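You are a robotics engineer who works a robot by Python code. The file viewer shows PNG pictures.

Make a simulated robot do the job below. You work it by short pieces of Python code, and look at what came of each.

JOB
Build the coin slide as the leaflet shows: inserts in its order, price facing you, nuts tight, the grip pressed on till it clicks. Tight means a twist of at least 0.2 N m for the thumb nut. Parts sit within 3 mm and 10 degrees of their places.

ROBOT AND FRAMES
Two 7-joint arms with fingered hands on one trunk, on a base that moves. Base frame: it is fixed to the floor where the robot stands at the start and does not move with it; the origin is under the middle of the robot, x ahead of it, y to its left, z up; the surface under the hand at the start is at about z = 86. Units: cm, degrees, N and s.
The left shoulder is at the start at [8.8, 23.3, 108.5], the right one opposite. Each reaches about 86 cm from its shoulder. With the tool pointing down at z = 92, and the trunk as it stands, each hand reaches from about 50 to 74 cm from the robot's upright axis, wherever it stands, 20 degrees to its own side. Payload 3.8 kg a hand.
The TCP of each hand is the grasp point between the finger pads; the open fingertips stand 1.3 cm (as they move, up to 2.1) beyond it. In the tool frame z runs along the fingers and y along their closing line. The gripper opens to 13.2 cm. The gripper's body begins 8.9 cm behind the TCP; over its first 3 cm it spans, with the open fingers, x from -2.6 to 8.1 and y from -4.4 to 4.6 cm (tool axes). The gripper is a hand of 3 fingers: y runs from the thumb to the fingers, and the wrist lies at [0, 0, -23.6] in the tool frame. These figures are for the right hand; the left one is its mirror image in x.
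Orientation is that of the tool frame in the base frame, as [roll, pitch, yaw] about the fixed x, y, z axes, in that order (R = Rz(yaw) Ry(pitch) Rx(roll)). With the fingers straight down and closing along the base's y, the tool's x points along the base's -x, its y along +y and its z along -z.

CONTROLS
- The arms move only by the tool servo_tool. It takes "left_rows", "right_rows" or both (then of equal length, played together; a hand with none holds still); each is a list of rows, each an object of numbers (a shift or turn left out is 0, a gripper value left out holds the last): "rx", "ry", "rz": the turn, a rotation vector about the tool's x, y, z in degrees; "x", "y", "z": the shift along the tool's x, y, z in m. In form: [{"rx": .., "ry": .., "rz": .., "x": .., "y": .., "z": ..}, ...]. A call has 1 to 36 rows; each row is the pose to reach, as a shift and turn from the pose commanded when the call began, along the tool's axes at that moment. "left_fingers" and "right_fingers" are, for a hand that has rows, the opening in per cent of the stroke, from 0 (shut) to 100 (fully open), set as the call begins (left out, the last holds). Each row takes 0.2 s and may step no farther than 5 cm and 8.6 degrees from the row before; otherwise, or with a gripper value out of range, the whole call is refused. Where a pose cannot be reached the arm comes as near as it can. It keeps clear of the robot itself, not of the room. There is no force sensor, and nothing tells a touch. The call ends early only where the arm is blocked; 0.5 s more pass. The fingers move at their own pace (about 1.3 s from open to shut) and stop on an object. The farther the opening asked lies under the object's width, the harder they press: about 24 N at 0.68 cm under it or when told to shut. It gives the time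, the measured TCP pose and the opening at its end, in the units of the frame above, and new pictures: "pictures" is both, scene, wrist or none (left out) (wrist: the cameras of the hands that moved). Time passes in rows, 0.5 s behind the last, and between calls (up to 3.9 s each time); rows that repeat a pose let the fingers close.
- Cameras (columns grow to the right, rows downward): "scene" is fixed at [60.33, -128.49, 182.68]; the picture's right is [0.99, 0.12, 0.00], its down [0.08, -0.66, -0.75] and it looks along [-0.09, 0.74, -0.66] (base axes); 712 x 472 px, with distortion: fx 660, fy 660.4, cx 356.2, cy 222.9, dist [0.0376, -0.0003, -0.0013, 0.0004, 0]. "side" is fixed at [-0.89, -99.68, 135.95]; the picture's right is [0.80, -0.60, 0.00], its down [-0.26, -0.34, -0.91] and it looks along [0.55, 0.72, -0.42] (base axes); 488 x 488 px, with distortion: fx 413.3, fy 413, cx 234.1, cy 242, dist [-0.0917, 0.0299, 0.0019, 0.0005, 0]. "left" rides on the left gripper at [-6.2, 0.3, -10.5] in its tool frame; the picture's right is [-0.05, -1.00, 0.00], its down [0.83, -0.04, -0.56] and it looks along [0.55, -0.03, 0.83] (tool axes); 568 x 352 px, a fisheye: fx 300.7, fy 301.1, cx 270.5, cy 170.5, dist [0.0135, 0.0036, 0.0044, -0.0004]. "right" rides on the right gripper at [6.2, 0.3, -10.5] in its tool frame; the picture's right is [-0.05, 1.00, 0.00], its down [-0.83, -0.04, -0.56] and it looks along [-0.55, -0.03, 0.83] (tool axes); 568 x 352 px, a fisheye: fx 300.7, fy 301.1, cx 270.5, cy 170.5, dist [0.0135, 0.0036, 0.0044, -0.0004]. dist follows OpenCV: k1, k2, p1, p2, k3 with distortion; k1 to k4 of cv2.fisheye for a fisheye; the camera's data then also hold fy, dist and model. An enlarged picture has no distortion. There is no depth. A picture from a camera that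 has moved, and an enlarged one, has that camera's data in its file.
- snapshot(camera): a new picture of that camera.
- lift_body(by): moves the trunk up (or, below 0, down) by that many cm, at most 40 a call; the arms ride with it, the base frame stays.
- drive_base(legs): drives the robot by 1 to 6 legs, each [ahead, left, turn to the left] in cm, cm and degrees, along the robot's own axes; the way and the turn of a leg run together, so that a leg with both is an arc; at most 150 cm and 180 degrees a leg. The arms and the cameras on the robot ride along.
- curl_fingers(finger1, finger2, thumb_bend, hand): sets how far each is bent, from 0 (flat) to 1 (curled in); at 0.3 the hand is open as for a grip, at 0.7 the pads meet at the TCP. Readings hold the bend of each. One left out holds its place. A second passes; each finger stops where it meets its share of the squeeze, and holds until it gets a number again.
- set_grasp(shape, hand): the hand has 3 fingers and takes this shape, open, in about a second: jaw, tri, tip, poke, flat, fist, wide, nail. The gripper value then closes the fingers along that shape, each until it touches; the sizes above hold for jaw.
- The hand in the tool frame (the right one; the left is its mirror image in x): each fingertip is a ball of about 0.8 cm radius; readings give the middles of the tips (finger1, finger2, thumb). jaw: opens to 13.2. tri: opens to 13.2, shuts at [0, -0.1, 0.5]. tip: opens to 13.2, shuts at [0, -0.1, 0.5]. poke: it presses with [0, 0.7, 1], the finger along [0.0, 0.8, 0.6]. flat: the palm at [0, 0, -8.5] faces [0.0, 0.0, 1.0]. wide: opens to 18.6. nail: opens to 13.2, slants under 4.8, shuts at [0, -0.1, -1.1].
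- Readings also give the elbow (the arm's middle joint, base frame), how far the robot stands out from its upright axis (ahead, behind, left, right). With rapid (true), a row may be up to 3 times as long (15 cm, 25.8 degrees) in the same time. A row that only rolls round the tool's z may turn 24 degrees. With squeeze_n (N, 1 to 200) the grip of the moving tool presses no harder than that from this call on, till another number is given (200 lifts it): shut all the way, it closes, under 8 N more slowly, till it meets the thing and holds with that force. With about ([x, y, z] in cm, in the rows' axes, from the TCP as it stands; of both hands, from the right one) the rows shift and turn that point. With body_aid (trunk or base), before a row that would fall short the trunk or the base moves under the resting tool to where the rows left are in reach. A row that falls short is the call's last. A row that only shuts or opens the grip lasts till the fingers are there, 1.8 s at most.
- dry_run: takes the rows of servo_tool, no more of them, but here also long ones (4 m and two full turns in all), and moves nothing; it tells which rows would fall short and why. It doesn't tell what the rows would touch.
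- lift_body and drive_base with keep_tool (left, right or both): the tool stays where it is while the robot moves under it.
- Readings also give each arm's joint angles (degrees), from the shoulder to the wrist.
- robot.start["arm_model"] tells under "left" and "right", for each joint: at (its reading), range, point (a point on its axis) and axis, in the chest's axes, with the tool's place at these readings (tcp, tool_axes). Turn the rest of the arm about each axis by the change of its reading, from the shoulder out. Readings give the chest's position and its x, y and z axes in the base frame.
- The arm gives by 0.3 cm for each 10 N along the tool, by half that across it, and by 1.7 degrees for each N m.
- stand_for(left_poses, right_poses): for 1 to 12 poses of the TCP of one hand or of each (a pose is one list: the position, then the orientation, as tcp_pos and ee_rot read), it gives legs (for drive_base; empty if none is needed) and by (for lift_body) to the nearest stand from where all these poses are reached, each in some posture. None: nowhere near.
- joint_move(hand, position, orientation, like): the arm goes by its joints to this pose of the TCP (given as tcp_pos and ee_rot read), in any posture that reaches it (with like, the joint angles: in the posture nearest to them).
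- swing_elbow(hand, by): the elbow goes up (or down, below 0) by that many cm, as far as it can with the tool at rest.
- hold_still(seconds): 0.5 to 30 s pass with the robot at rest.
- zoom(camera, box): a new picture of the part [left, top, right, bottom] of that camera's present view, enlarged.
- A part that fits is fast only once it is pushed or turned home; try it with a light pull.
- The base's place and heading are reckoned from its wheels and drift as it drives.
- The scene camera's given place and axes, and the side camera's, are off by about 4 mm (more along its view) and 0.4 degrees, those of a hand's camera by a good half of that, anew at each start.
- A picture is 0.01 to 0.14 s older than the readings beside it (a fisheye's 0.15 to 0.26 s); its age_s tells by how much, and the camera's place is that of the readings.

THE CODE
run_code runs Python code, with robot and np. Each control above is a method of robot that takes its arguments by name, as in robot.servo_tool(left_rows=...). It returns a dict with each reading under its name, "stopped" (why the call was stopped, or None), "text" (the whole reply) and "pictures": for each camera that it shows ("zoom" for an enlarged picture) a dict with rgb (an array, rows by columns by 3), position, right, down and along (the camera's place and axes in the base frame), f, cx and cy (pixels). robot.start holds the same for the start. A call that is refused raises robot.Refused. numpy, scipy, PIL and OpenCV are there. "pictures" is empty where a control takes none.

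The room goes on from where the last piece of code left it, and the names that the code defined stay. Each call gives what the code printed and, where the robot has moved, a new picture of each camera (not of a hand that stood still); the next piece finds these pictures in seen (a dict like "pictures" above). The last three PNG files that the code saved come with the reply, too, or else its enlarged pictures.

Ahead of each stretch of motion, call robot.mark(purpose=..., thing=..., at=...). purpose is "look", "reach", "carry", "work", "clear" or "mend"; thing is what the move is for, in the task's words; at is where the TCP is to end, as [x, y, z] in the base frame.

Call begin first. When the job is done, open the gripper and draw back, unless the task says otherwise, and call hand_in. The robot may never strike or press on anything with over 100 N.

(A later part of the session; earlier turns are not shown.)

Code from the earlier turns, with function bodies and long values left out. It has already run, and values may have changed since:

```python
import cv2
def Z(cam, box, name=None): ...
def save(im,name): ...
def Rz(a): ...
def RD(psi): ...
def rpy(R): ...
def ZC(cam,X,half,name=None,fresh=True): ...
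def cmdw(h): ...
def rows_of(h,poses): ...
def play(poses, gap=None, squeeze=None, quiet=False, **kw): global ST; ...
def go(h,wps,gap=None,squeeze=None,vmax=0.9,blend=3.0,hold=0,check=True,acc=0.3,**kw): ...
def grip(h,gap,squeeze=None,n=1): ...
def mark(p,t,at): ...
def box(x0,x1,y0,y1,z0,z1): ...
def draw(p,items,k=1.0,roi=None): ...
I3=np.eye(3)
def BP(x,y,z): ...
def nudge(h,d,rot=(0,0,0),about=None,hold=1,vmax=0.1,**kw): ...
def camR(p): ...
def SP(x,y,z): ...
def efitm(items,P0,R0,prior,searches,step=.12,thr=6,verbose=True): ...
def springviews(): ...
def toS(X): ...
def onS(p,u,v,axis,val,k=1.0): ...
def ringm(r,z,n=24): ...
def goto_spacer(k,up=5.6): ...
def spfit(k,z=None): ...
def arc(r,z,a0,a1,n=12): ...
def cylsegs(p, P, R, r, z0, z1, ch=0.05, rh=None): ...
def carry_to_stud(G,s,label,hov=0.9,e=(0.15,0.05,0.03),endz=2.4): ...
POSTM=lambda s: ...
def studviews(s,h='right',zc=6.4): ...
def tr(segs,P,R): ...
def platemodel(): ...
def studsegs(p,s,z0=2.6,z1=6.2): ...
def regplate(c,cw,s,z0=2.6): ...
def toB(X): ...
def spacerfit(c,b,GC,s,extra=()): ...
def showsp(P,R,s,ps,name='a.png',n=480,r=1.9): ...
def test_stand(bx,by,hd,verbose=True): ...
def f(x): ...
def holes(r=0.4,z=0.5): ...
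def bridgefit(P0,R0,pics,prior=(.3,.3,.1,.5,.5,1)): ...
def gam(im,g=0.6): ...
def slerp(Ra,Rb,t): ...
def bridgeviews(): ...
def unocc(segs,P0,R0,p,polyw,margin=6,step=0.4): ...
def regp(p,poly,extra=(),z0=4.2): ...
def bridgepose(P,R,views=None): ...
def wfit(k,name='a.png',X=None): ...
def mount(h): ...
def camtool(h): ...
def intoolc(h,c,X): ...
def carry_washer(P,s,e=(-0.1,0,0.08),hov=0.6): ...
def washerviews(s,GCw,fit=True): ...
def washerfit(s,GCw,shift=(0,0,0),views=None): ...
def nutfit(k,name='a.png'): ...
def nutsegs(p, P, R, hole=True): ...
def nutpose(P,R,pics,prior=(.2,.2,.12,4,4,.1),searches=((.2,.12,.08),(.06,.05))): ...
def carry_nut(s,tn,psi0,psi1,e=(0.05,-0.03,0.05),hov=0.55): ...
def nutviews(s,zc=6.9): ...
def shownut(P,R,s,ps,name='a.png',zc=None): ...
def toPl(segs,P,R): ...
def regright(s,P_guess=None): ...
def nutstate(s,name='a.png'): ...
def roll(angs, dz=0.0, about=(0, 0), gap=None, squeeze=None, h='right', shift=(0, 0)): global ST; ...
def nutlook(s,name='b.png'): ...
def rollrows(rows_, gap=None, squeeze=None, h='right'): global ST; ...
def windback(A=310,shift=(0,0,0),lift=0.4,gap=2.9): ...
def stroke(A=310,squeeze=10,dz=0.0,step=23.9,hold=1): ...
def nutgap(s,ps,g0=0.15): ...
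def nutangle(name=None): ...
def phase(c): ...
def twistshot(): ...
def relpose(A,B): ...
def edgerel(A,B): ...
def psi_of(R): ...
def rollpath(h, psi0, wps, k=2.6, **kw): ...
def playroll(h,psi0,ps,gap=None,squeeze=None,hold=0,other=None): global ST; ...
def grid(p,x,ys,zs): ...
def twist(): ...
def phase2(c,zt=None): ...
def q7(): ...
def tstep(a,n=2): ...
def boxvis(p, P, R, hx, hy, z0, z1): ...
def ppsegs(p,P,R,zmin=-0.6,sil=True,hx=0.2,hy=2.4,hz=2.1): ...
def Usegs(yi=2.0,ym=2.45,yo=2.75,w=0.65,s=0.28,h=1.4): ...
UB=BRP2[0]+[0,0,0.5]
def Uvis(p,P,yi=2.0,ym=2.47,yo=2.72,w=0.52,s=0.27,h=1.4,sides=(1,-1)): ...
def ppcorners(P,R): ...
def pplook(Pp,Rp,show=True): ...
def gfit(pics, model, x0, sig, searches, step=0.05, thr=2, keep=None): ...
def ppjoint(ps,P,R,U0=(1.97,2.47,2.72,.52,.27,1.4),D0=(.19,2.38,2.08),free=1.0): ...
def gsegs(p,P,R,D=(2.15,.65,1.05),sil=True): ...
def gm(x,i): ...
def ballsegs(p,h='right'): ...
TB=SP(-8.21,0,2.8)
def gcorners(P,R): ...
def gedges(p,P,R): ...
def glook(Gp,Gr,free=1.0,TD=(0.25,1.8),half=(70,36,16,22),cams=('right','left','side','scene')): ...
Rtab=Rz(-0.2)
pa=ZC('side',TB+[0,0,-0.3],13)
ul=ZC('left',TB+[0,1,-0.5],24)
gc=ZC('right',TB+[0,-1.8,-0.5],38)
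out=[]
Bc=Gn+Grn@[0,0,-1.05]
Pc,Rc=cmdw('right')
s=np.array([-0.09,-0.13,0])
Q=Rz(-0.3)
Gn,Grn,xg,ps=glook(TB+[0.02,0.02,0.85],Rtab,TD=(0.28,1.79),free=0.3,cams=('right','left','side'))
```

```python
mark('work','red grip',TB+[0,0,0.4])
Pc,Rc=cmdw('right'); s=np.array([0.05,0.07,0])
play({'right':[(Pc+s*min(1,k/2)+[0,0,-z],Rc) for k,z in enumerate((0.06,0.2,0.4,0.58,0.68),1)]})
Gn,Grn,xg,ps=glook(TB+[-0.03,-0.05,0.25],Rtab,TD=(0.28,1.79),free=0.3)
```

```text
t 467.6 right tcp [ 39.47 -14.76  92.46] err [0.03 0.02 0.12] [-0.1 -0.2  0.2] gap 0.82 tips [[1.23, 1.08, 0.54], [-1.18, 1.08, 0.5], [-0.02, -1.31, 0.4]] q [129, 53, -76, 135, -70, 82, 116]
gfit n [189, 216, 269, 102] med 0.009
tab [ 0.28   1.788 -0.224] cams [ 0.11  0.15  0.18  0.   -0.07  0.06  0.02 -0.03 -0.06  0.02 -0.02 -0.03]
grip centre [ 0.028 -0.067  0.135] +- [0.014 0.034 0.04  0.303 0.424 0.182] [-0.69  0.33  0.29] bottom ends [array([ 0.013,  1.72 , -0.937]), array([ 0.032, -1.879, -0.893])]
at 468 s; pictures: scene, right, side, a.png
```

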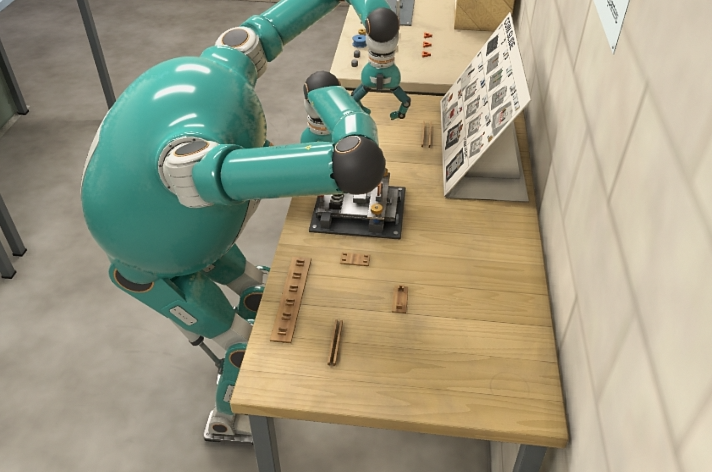

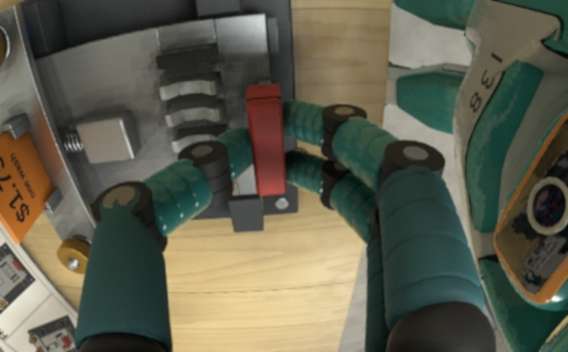

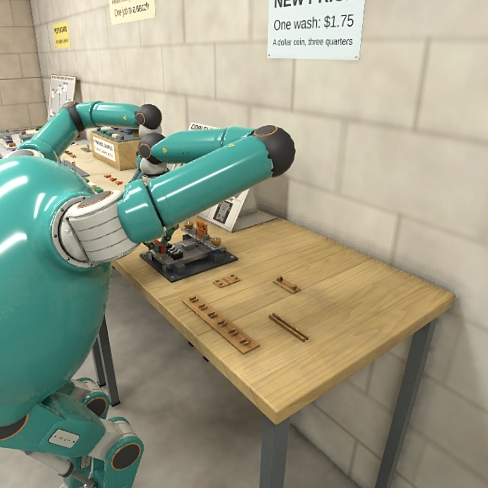

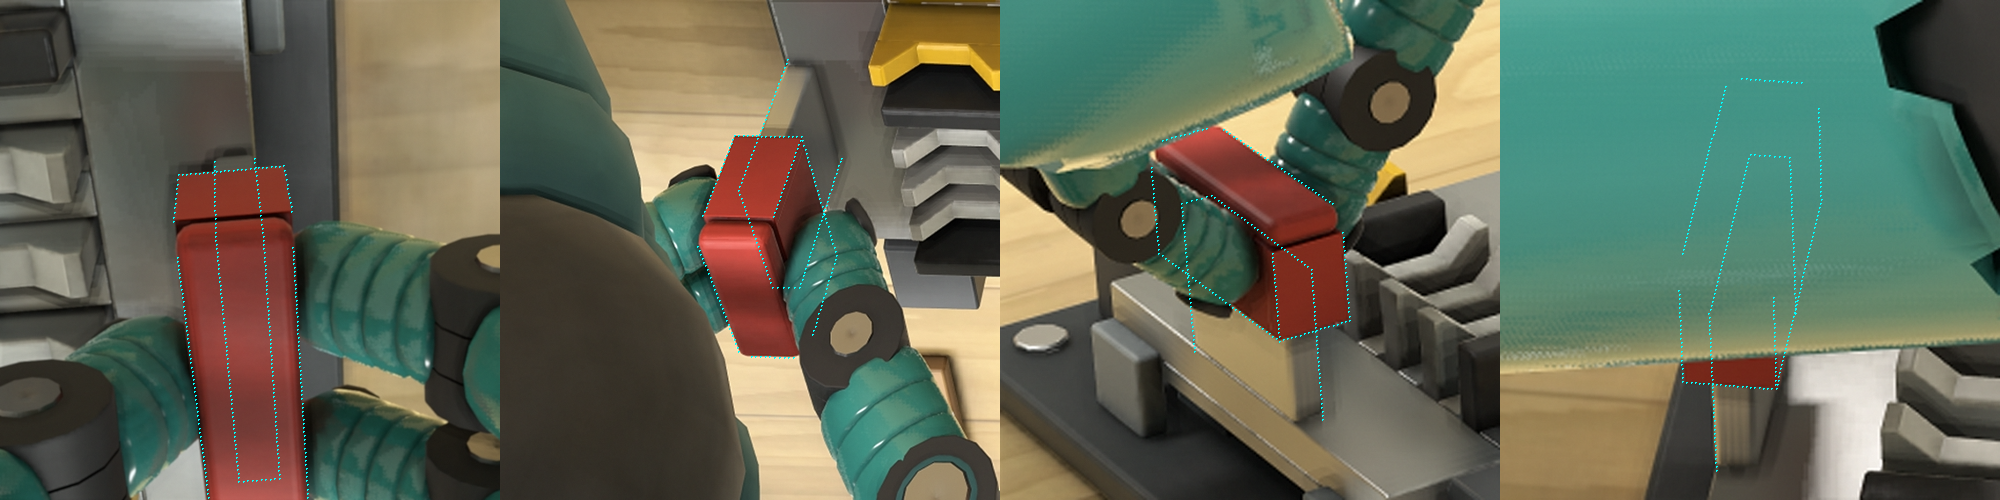

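```python
Pc,Rc=cmdw('right'); s=np.array([-0.01,0.03,0])
play({'right':[(Pc+s*min(1,k/2)+[0,0,-z],Rc) for k,z in enumerate((0.1,0.35,0.6,0.8,0.98,1.1,1.15),1)]},{'right':0},squeeze=24)
Gn,Grn,xg,ps=glook(TB+[0.0,-0.05,-0.45],Rtab,TD=(0.28,1.79),free=0.3)
```

```text
t 469.0 right tcp [ 39.56 -14.77  91.76] err [ 0.13 -0.03  0.57] [-0.1 -0.5  0.3] gap 0.9 tips [[1.23, 1.08, 0.54], [-1.18, 1.08, 0.5], [-0.11, -1.31, 0.36]] q [128, 52, -77, 136, -71, 82, 116]
gfit n [180, 184, 230, 99] med 0.007
tab [ 0.279  1.789 -0.038] cams [ 0.11  0.04  0.14 -0.01 -0.01 -0.04  0.03 -0.    0.    0.01  0.01  0.01]
grip centre [ 0.005  0.01  -0.556] +- [0.016 0.037 0.04  0.299 0.425 0.186] [-0.16  0.26  0.3 ] bottom ends [array([-0.009,  1.807, -1.611]), array([ 0.01 , -1.793, -1.6  ])]
at 469 s; pictures: scene, right, side, a.png
```

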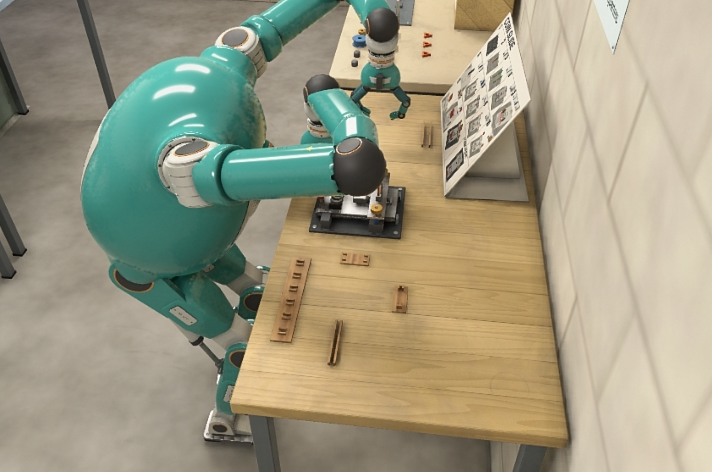

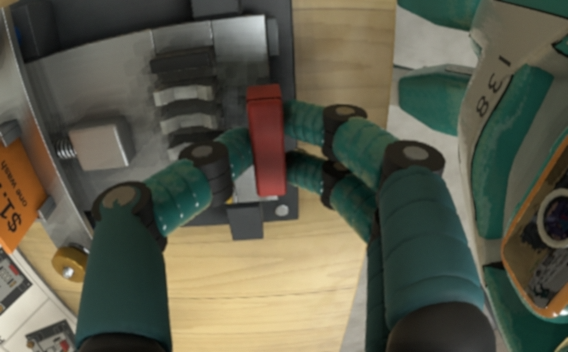

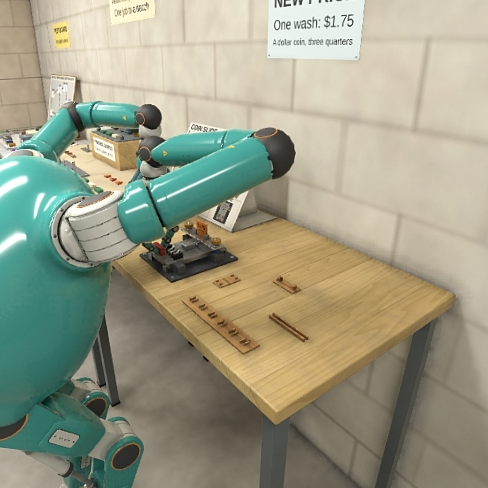

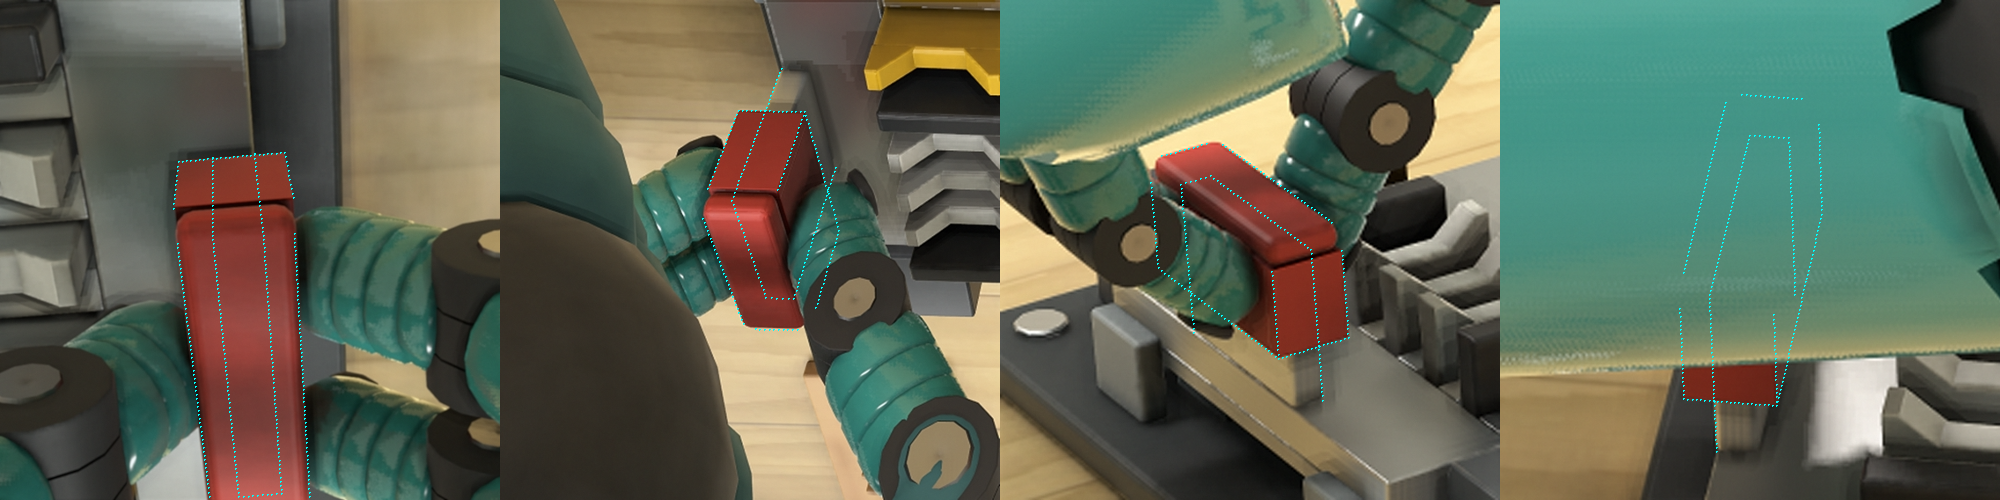

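```python
XS=TB+[0,-1,-1.8]
s0=ZC('side',XS,14); b0=ZC('scene',XS,16)
Pc,Rc=cmdw('right'); ZSEAT=Pc[2]+0.47
play({'right':[(Pc+[0,0,-z],Rc) for z in (0.15,0.35,0.48,0.5)]})
s1=ZC('side',XS,14); b1=ZC('scene',XS,16)
Gn,Grn,xg,ps=glook(TB+[0.0,0,-0.57],Rtab,TD=(0.28,1.79),free=0.3)
save(np.hstack([cv2.resize(p['rgb'],(700,700)) for p in (s0,s1)]),'b.png')
```

```text
t 470.0 right tcp [ 39.45 -14.81  91.69] err [ 0.02 -0.06  1.  ] [ 0.1 -0.6  0.2] gap 1.1 tips [[1.25, 1.12, 0.47], [-1.2, 1.15, 0.39], [-0.03, -1.22, 0.33]] q [128, 52, -77, 136, -72, 82, 116]
gfit n [175, 176, 220, 92] med 0.006
tab [ 0.278  1.788 -0.044] cams [-0.06  0.05  0.18  0.02 -0.01 -0.06  0.02  0.    0.01  0.01  0.02  0.02]
grip centre [ 0.014  0.03  -0.539] +- [0.016 0.038 0.04  0.297 0.423 0.187] [-0.27  0.36  0.23] bottom ends [array([ 0.   ,  1.825, -1.597]), array([ 0.015, -1.774, -1.581])]
at 470 s; pictures: scene, side, a.png, b.png
```

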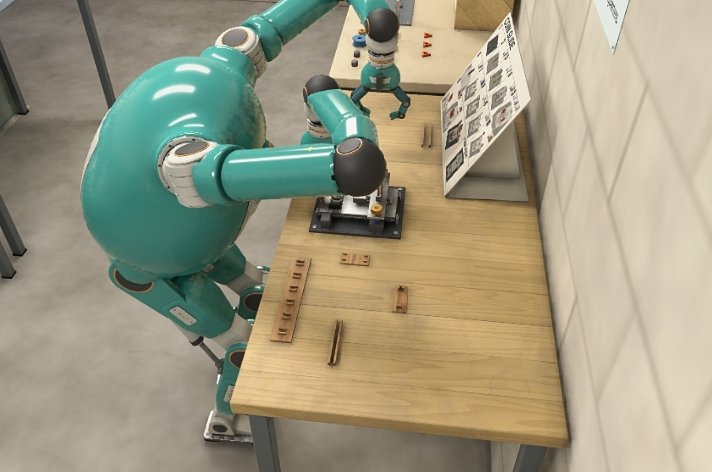

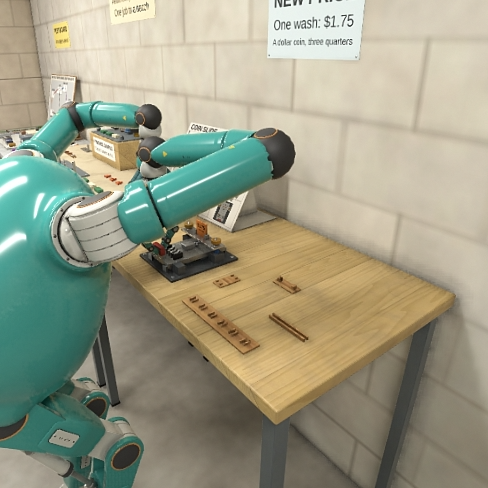

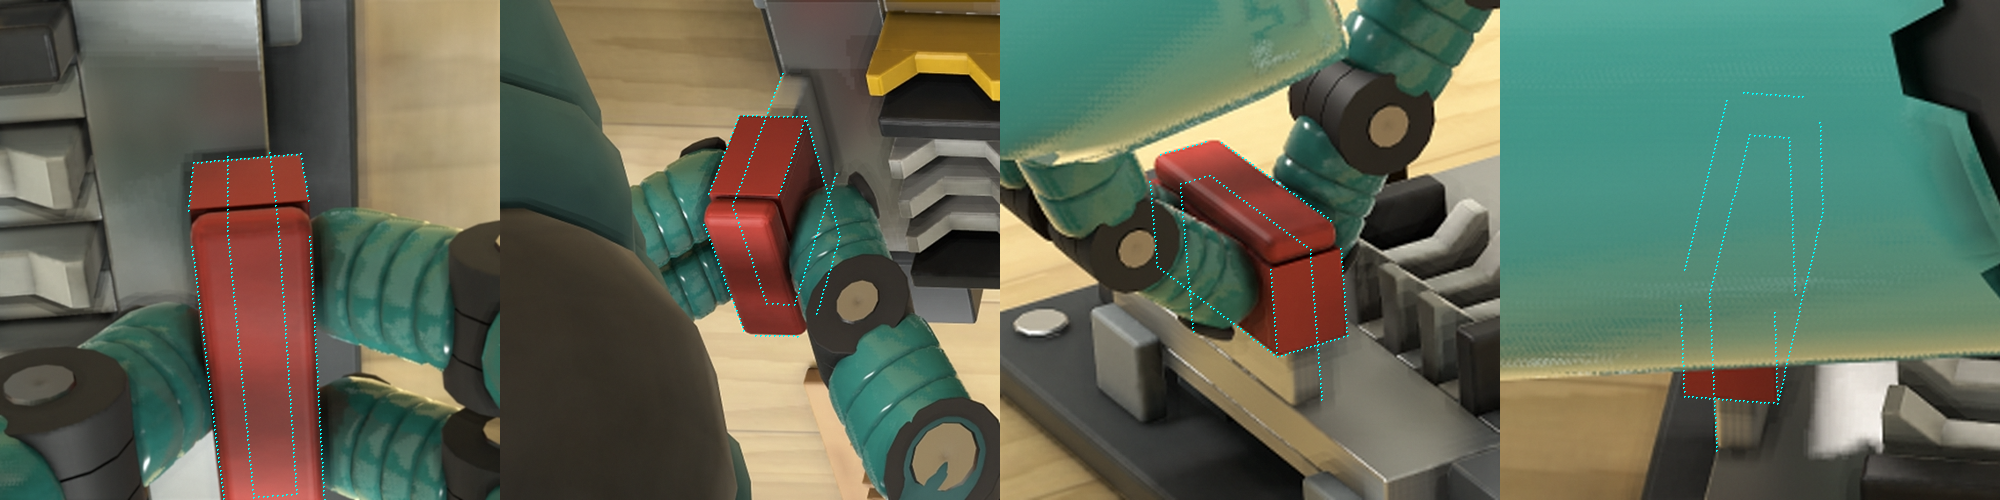

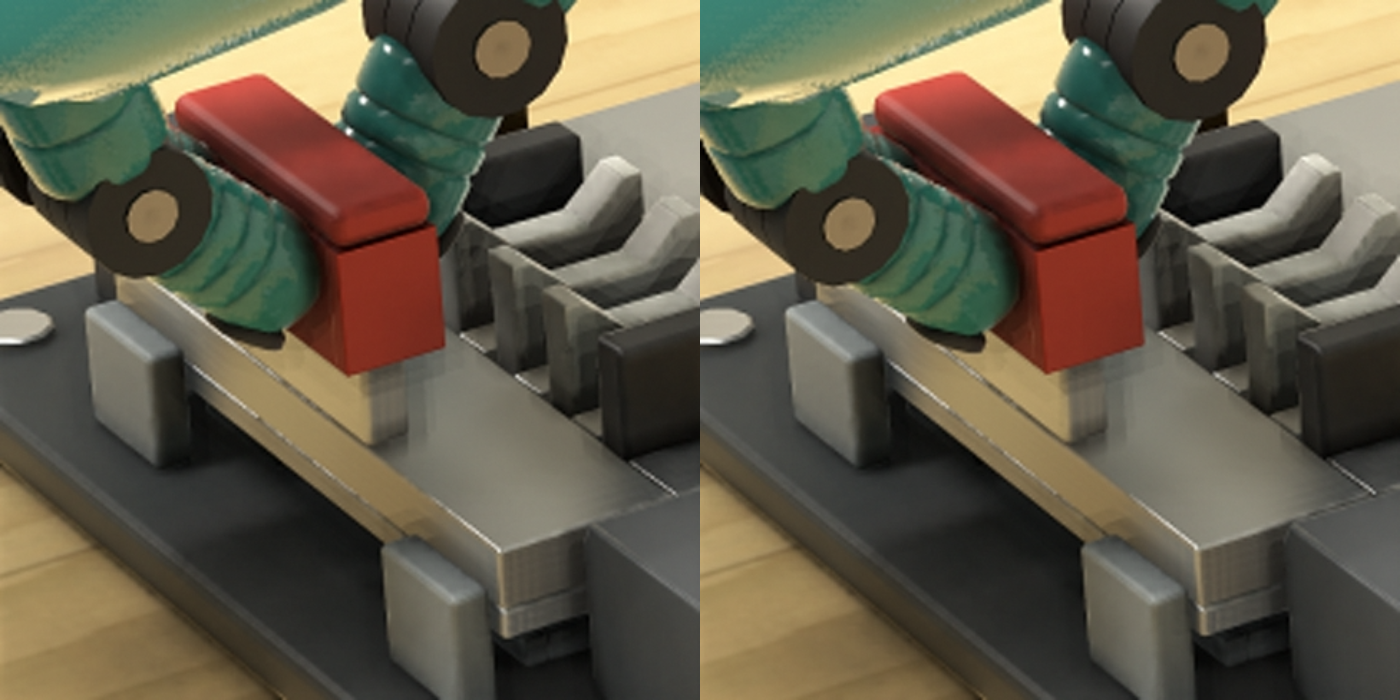

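```python
Pc,Rc=cmdw('right')
play({'right':[(Pc+[0,0,z],Rc) for z in (0.25,0.6,0.9,1.08,1.2,1.22)]})
s2=ZC('side',XS,14); b2=ZC('scene',XS,16)
Gn,Grn,xg,ps=glook(TB+[0.0,0,-0.45],Rtab,TD=(0.28,1.79),free=0.3)
save(np.hstack([cv2.resize(p['rgb'],(700,700)) for p in (s1,s2)]),'b.png')
```

```text
t 471.2 right tcp [ 39.44 -14.76  91.85] err [ 0.01 -0.01 -0.06] [-0.1 -0.3  0.3] gap 1.03 tips [[1.21, 1.14, 0.43], [-1.2, 1.19, 0.58], [-0.03, -1.22, 0.33]] q [128, 52, -76, 136, -71, 82, 116]
gfit n [183, 184, 238, 98] med 0.007
tab [ 0.279  1.789 -0.062] cams [ 0.08  0.05  0.16  0.04 -0.04 -0.02 -0.01  0.   -0.02  0.01  0.01  0.01]
grip centre [ 0.016 -0.032 -0.472] +- [0.016 0.036 0.04  0.298 0.42  0.182] [-0.16  0.26  0.13] bottom ends [array([ 0.007,  1.765, -1.527]), array([ 0.015, -1.835, -1.517])]
at 471 s; pictures: scene, side, a.png, b.png
```

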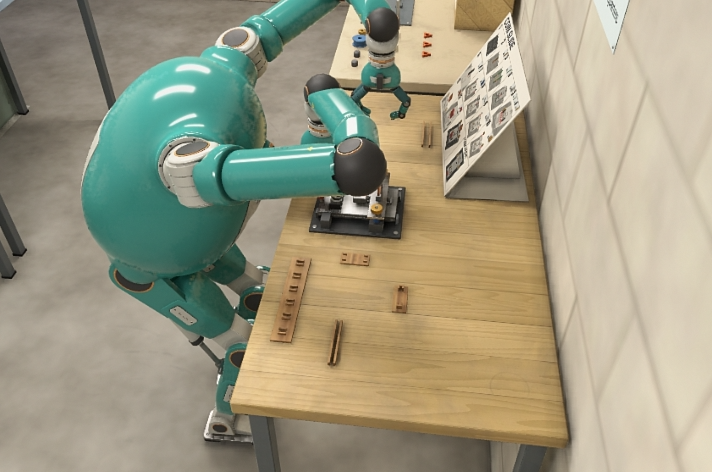

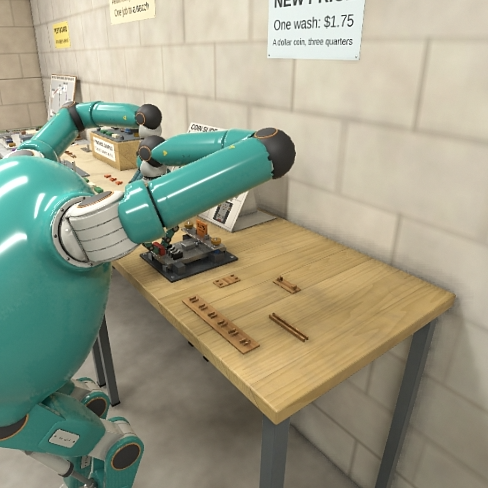

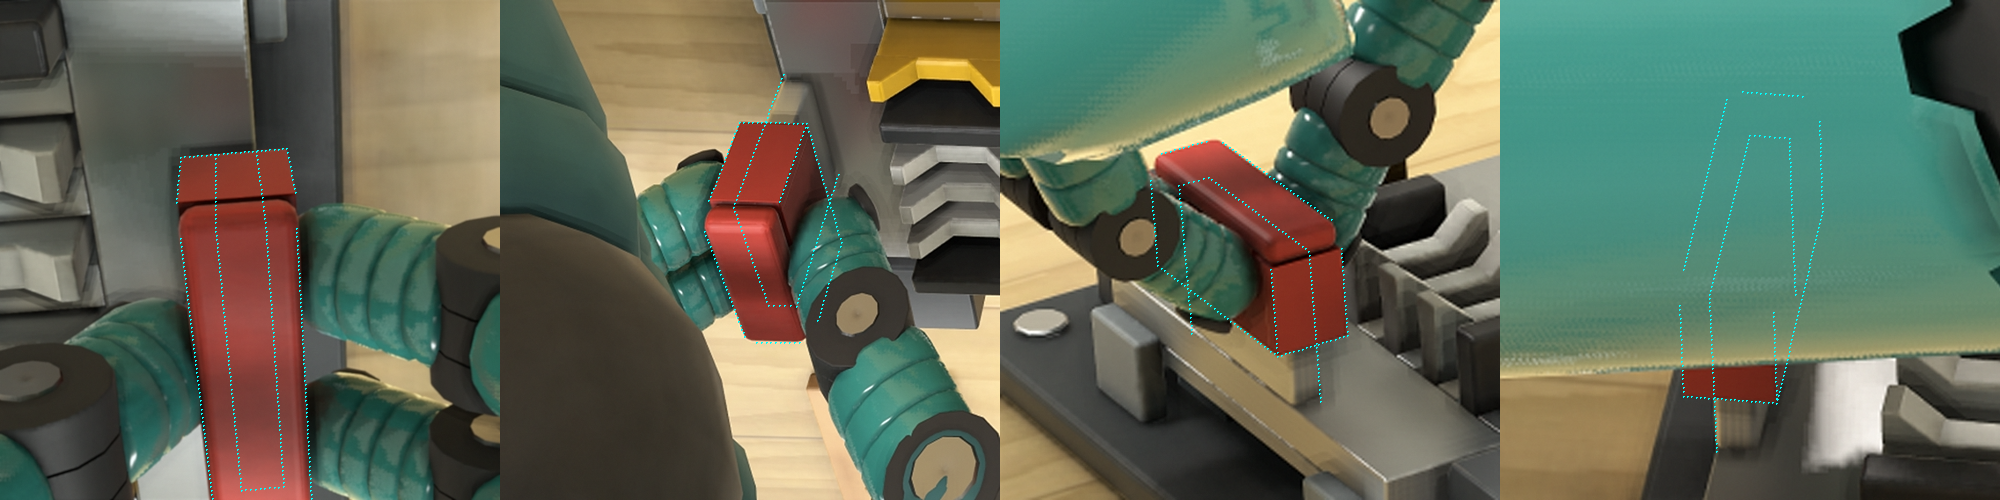

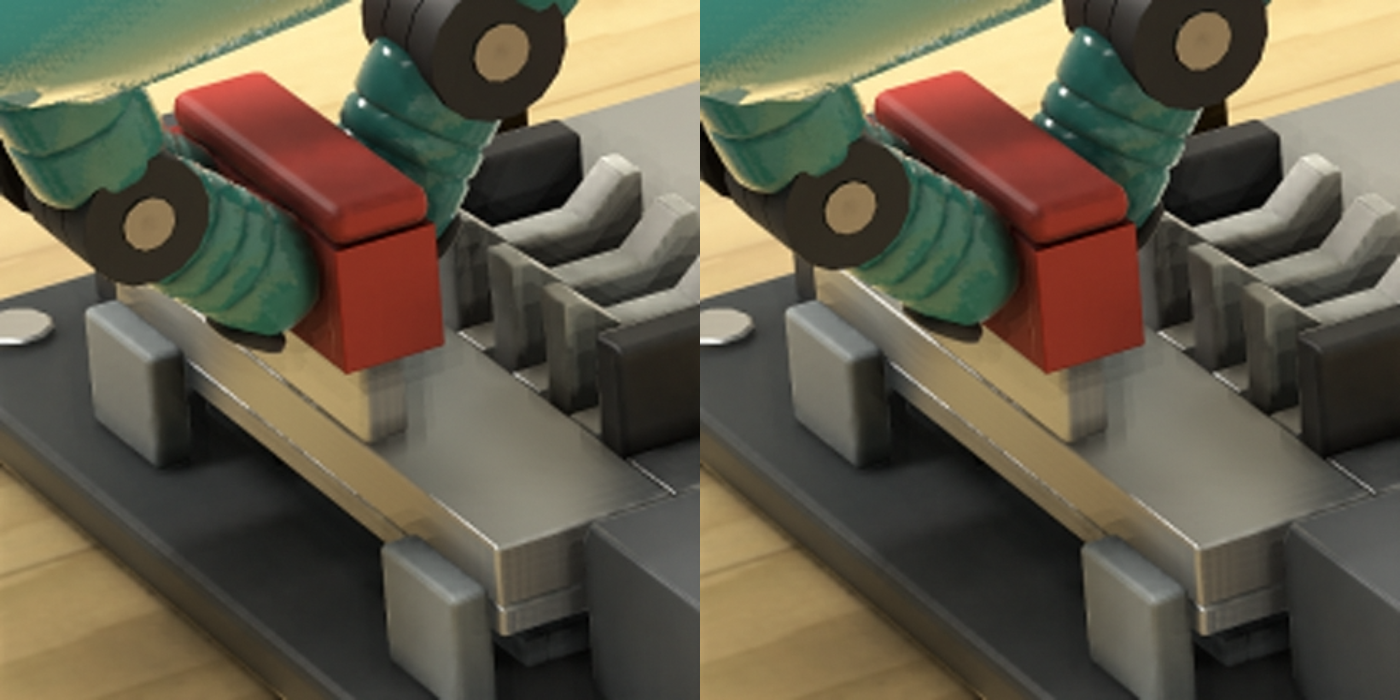

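```python
Pc,Rc=cmdw('right')
play({'right':[(Pc+[0,0,z],Rc) for z in (0.1,0.2,0.22)]})
s3=ZC('side',XS,14); b3=ZC('scene',XS,16)
save(np.hstack([cv2.resize(p['rgb'],(700,700)) for p in (s1,s3)]),'b.png')
def shift(p,q,roi):
    x0,y0,x1,y1=[int(v*p['rgb'].shape[0]/700) for v in roi]; a=p['rgb'][y0:y1,x0:x1].astype(np.float32).mean(2); b=q['rgb'][y0:y1,x0:x1].astype(np.float32).mean(2)
    (dx,dy),r=cv2.phaseCorrelate(a,b,cv2.createHanningWindow(a.shape[::-1],cv2.CV_32F)); sc=p['f']/((XS-p['position'])@p['along']); return round(dx/sc,3),round(dy/sc,3)
print('grip',shift(s1,s3,(330,200,460,390)),'slide',shift(s1,s3,(450,500,600,660)))
```

```text
t 472.0 right tcp [ 39.55 -14.73  92.07] err [ 0.12  0.01 -0.06] [-0.1 -0.2  0.3] gap 0.99 tips [[1.21, 1.14, 0.43], [-1.18, 1.07, 0.43], [0.0, -1.33, 0.36]] q [128, 52, -76, 136, -71, 82, 116]
grip (np.float64(0.028), np.float64(-0.174)) slide (np.float64(0.008), np.float64(-0.181))
at 472 s; pictures: scene, side, b.png
```

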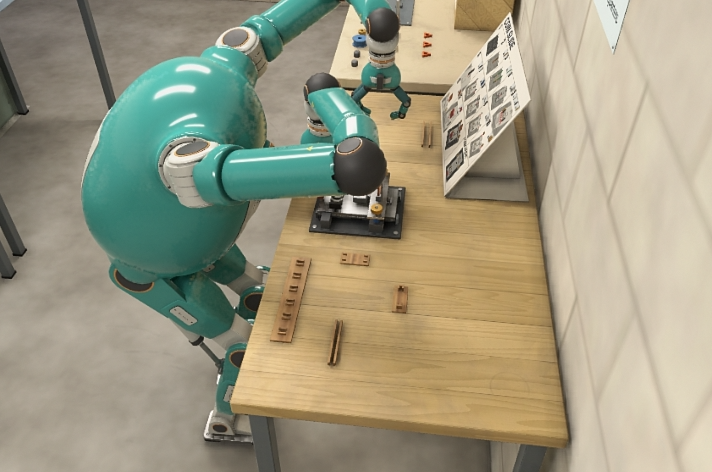

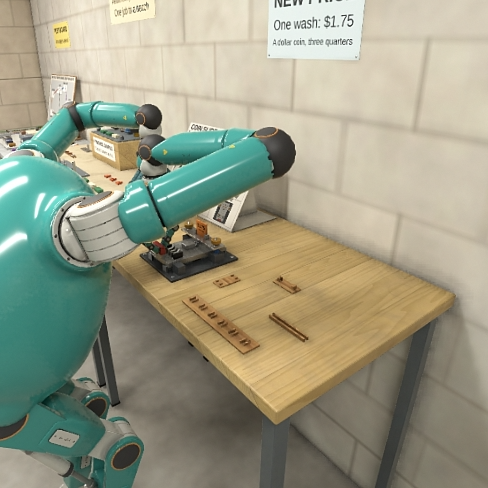

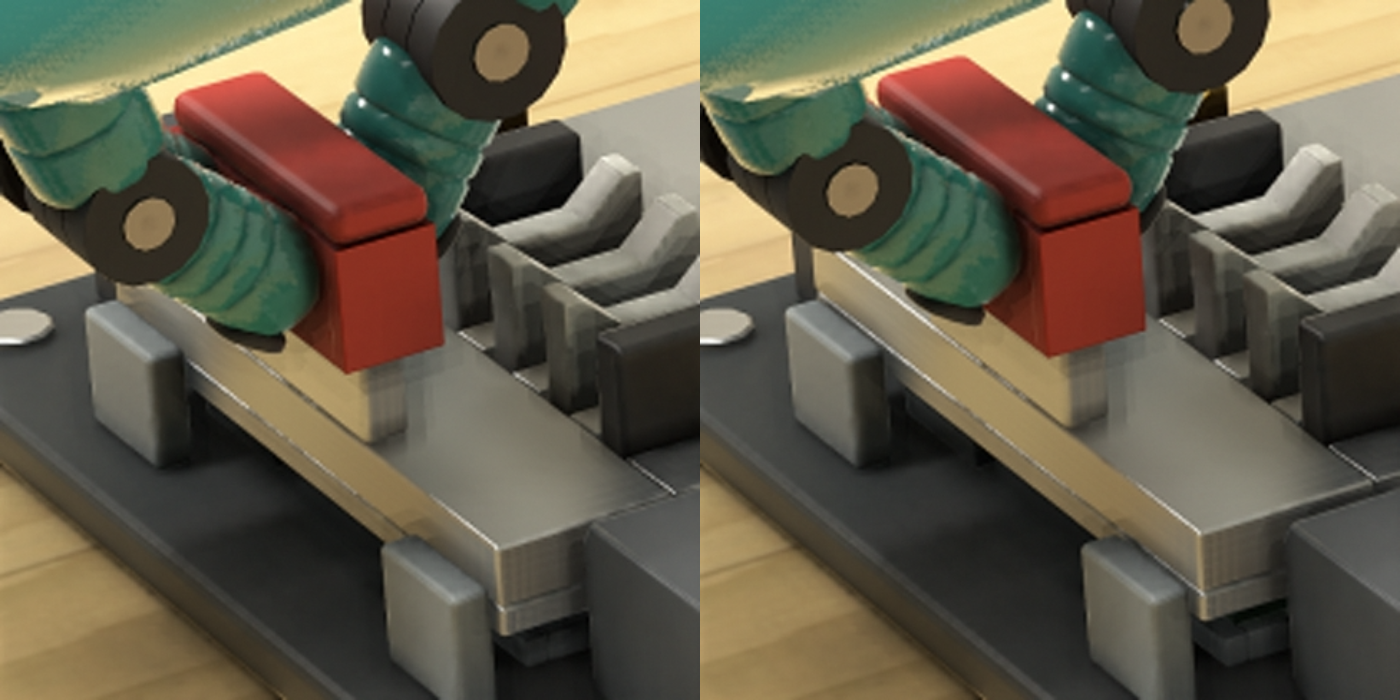

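```python
Pc,Rc=cmdw('right')
play({'right':[(Pc+[-0.03,0,-z],Rc) for z in (0.12,0.28,0.36,0.38)]})
s4=ZC('side',XS,14)
print('grip',shift(s1,s4,(330,200,460,390)),'slide',shift(s1,s4,(450,500,600,660)))
ul=ZC('left',TB+[1.3,0,-1.3],24); b4=ZC('scene',TB+[1.3,0,-1.3],16)
save(np.hstack([cv2.resize(p['rgb'],(600,600)) for p in (s4,ul)]),'b.png')
for name,Pq,psi in (('a',[47,-36,101],70),('b',[46,-38,100],60)):
    d=robot.dry_run(right_rows=rows_of('right',[(np.array(Pq,float),RD(psi))])); print(d['text'][:200])
```

```text
t 473.0 right tcp [ 39.38 -14.88  91.85] err [-0.01 -0.13  0.1 ] [-0.1 -0.4  0.3] gap 0.98 tips [[1.21, 1.14, 0.43], [-1.18, 1.07, 0.43], [0.0, -1.33, 0.36]] q [128, 52, -76, 136, -71, 82, 116]
grip (np.float64(0.035), np.float64(0.018)) slide (np.float64(0.016), np.float64(0.008))
every row is in reach
right fingertips at the last pose, as now bent (base frame): [[46.2, -36.9, 100.6], [47.0, -34.6, 100.6], [48.9, -36.6, 100.8]]
every row is in reach
right fingertips at the last pose, as now bent (base frame): [[45.2, -38.7, 99.6], [46.3, -36.6, 99.6], [47.8, -38.8, 99.8]]
at 473 s; pictures: scene, side, b.png
```

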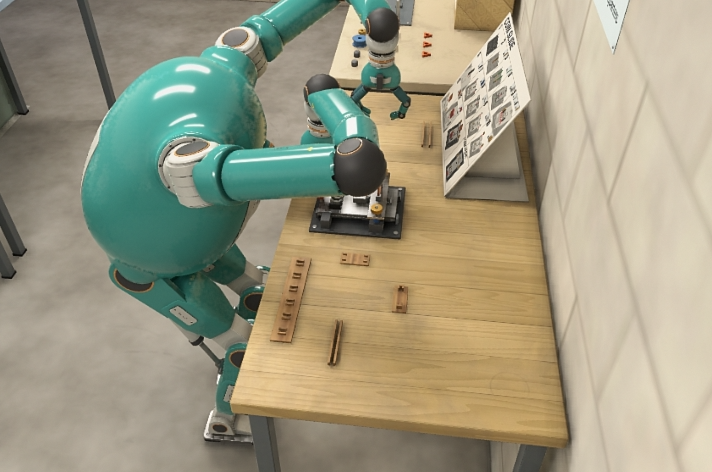

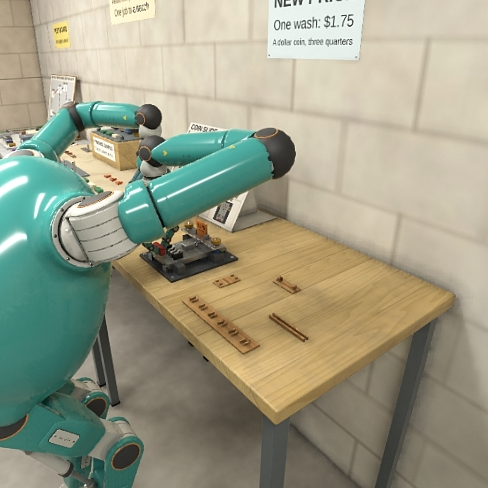

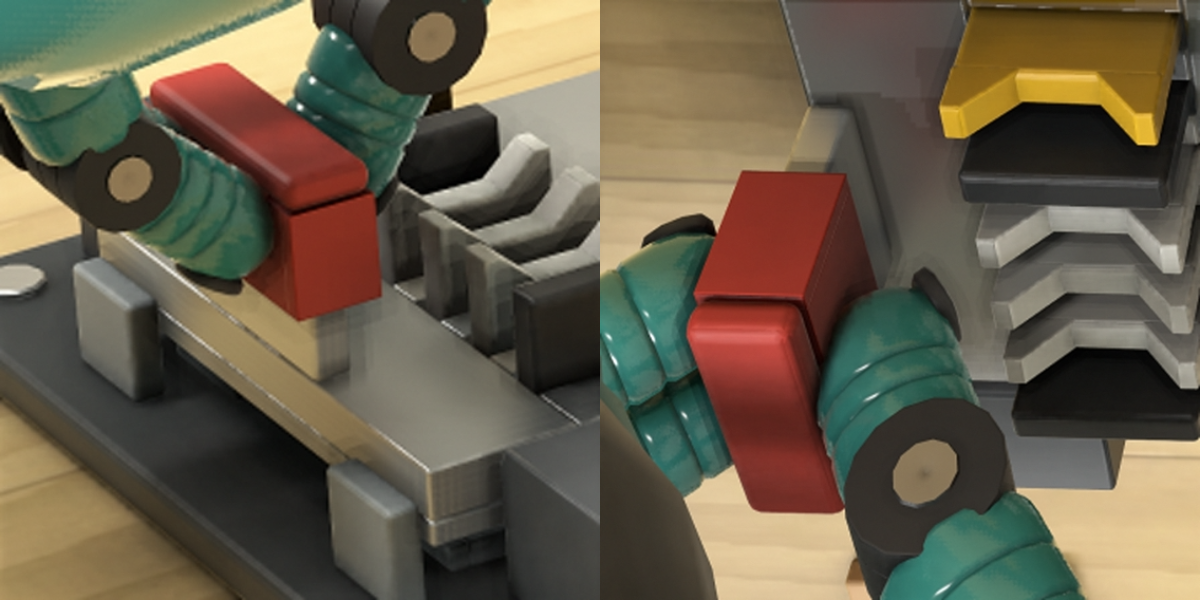

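```python
Pc,Rc=cmdw('right')
mark('clear','red grip',[42,-24,101])
grip('right',1.7)
go('right',[(Pc+[0,0,4.0],Rc,0.5)],vmax=0.5,check=False)
go('right',[(Pc+[0.3,-1.0,7.5],RD(90)),(np.array([42,-24,101.0]),RD(90))],gap=8,blend=2.0)
X=BP(-1,0,3)
pa=ZC('side',X,48); pb=ZC('scene',X,75); ul=ZC('left',X,110); rc=ZC('right',X,120)
save(np.hstack([cv2.resize(pa['rgb'],(900,900),interpolation=cv2.INTER_CUBIC),cv2.resize(rc['rgb'],(900,900),interpolation=cv2.INTER_CUBIC)]),'a.png')
save(np.hstack([cv2.resize(pb['rgb'],(1056,700),interpolation=cv2.INTER_CUBIC),cv2.resize(ul['rgb'],(700,700),interpolation=cv2.INTER_CUBIC)]),'b.png')
```

```text
t 474.3 right tcp [ 39.37 -14.88  91.9 ] err [-0.02 -0.13  0.15] [-0.1 -0.4  0.2] gap 1.69 tips [[1.2, 1.66, 0.49], [-1.29, 1.62, 0.48], [0.03, -1.64, 0.42]] q [128, 52, -76, 136, -71, 82, 116]
t 475.4 right tcp [ 39.55 -14.93  95.9 ] err [ 0.16 -0.19  0.15] [-0.1 -0.4  0.2] gap 1.58 tips [[1.2, 1.66, 0.49], [-1.29, 1.62, 0.48], [-0.04, -1.8, 0.43]] q [132, 54, -73, 133, -64, 84, 114]
t 477.3 right tcp [ 42.18 -24.09 101.13] err [ 0.18 -0.09  0.13] [ 0.  -0.1  0.3] gap 7.88 tips [[1.19, 4.82, 0.45], [-1.15, 4.8, 0.6], [-0.01, -4.9, 0.36]] q [131, 75, -65, 136, -56, 94, 98]
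at 477 s; pictures: scene, right, side, a.png, b.png
```

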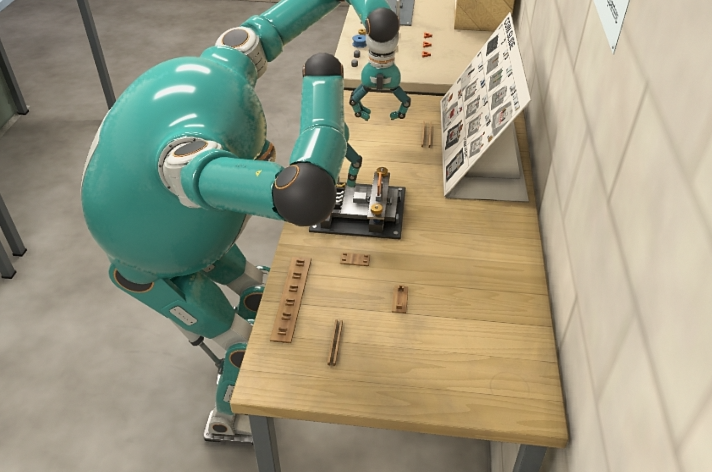

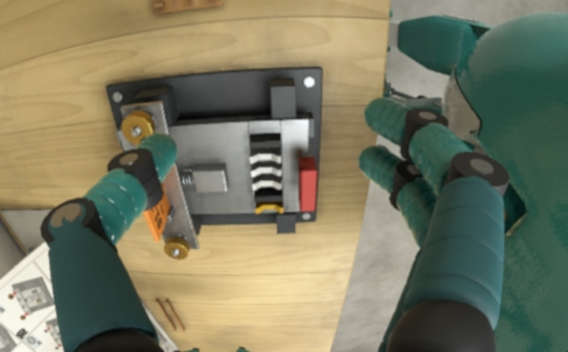

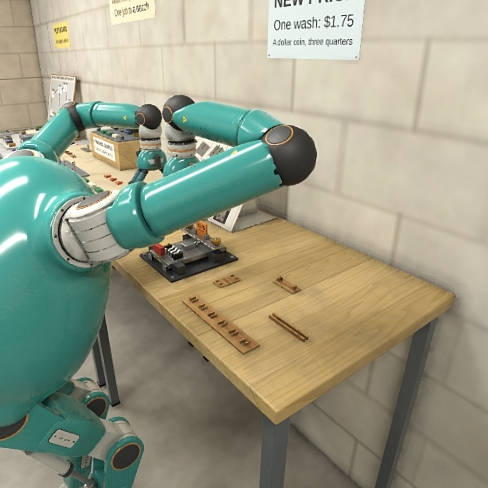

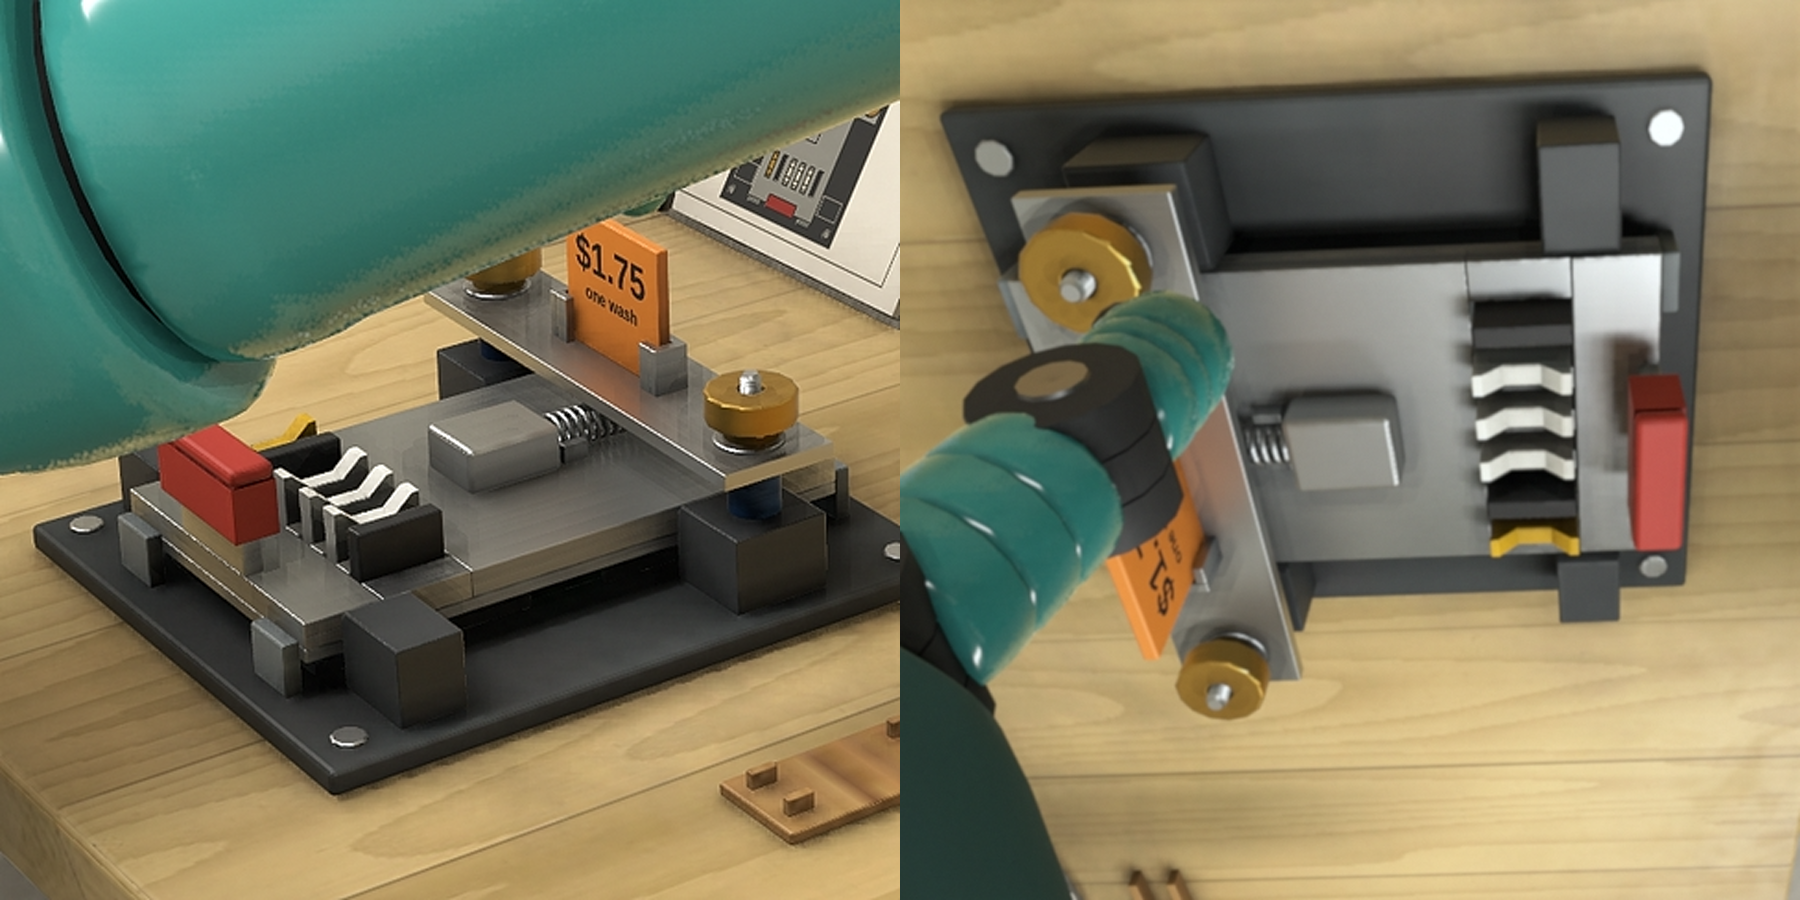

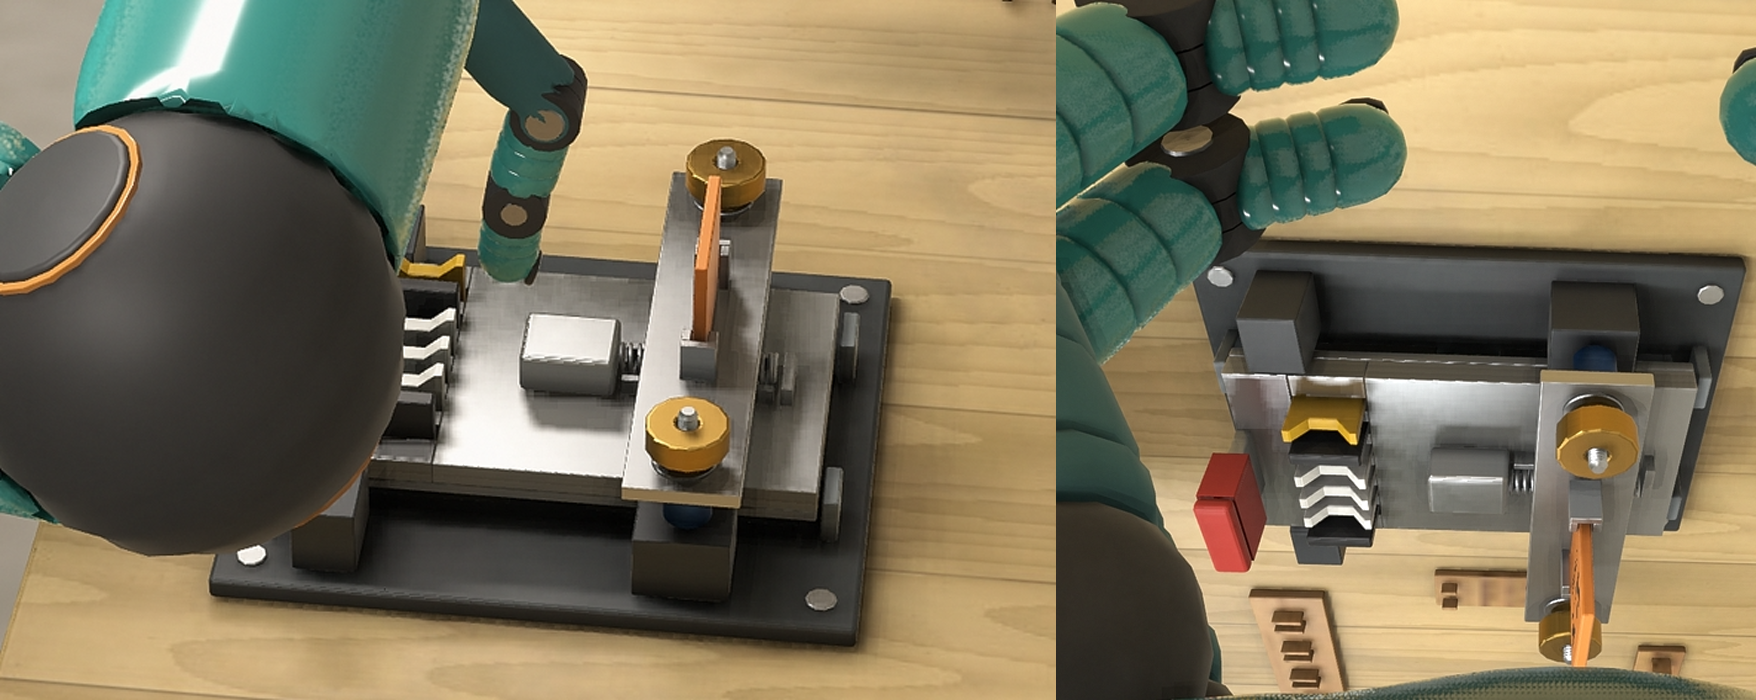

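```python
s5=ZC('side',XS,14); print('grip vs pressed',shift(s1,s5,(330,200,460,390)),'slide',shift(s1,s5,(450,500,600,660)))
pa=ZC('side',UB+[0,0,2],17); pb=ZC('scene',UB+[0,0,2],34); ul=ZC('left',UB+[0,0,2],40)
P,R=efitm([(p,ppsegs(p,UB+[0,0,2.1],I3,zmin=-0.6,hy=2.37)) for p in (pa,pb,ul)],UB+[0,0,2.1],I3,prior=(.2,.2,.2,2,2,2),searches=(.15,.08,.05),thr=2,step=.06); print('price plate',(P-UB).round(2),rpy(R).round(1))
for s in (1,-1): nutgap(s,[ZC('scene',BP(4.5,6.6*s,5.6),15)],g0=0.0)
L1=Z('scene',[436,8,540,104]); L2=Z('scene',[436,95,540,200])
rc=ZC('right',np.array([70,2,93.]),70)
save(np.hstack([cv2.resize(p['rgb'],(660,660),interpolation=cv2.INTER_CUBIC) for p in (L1,L2,rc)]),'a.png')
pi=ZC('side',SP(-4.8,0,0.7),17); li=ZC('left',SP(-4.8,0,0.7),40); ri=ZC('right',SP(-4.8,0,0.7),50)
save(np.hstack([cv2.resize(p['rgb'],(660,660),interpolation=cv2.INTER_CUBIC) for p in (pi,li,ri)]),'b.png')
```

```text
grip vs pressed (np.float64(0.072), np.float64(0.013)) slide (np.float64(0.014), np.float64(0.006))
efitm n [143, 169, 109] med 0.012
price plate [ 0.   -0.1   2.05] [-0.6  0.3 -0.3]
scene [ 0.018  0.    -0.022]
scene [ 0.009 -0.    -0.036]
at 477 s; pictures: a.png, b.png
```

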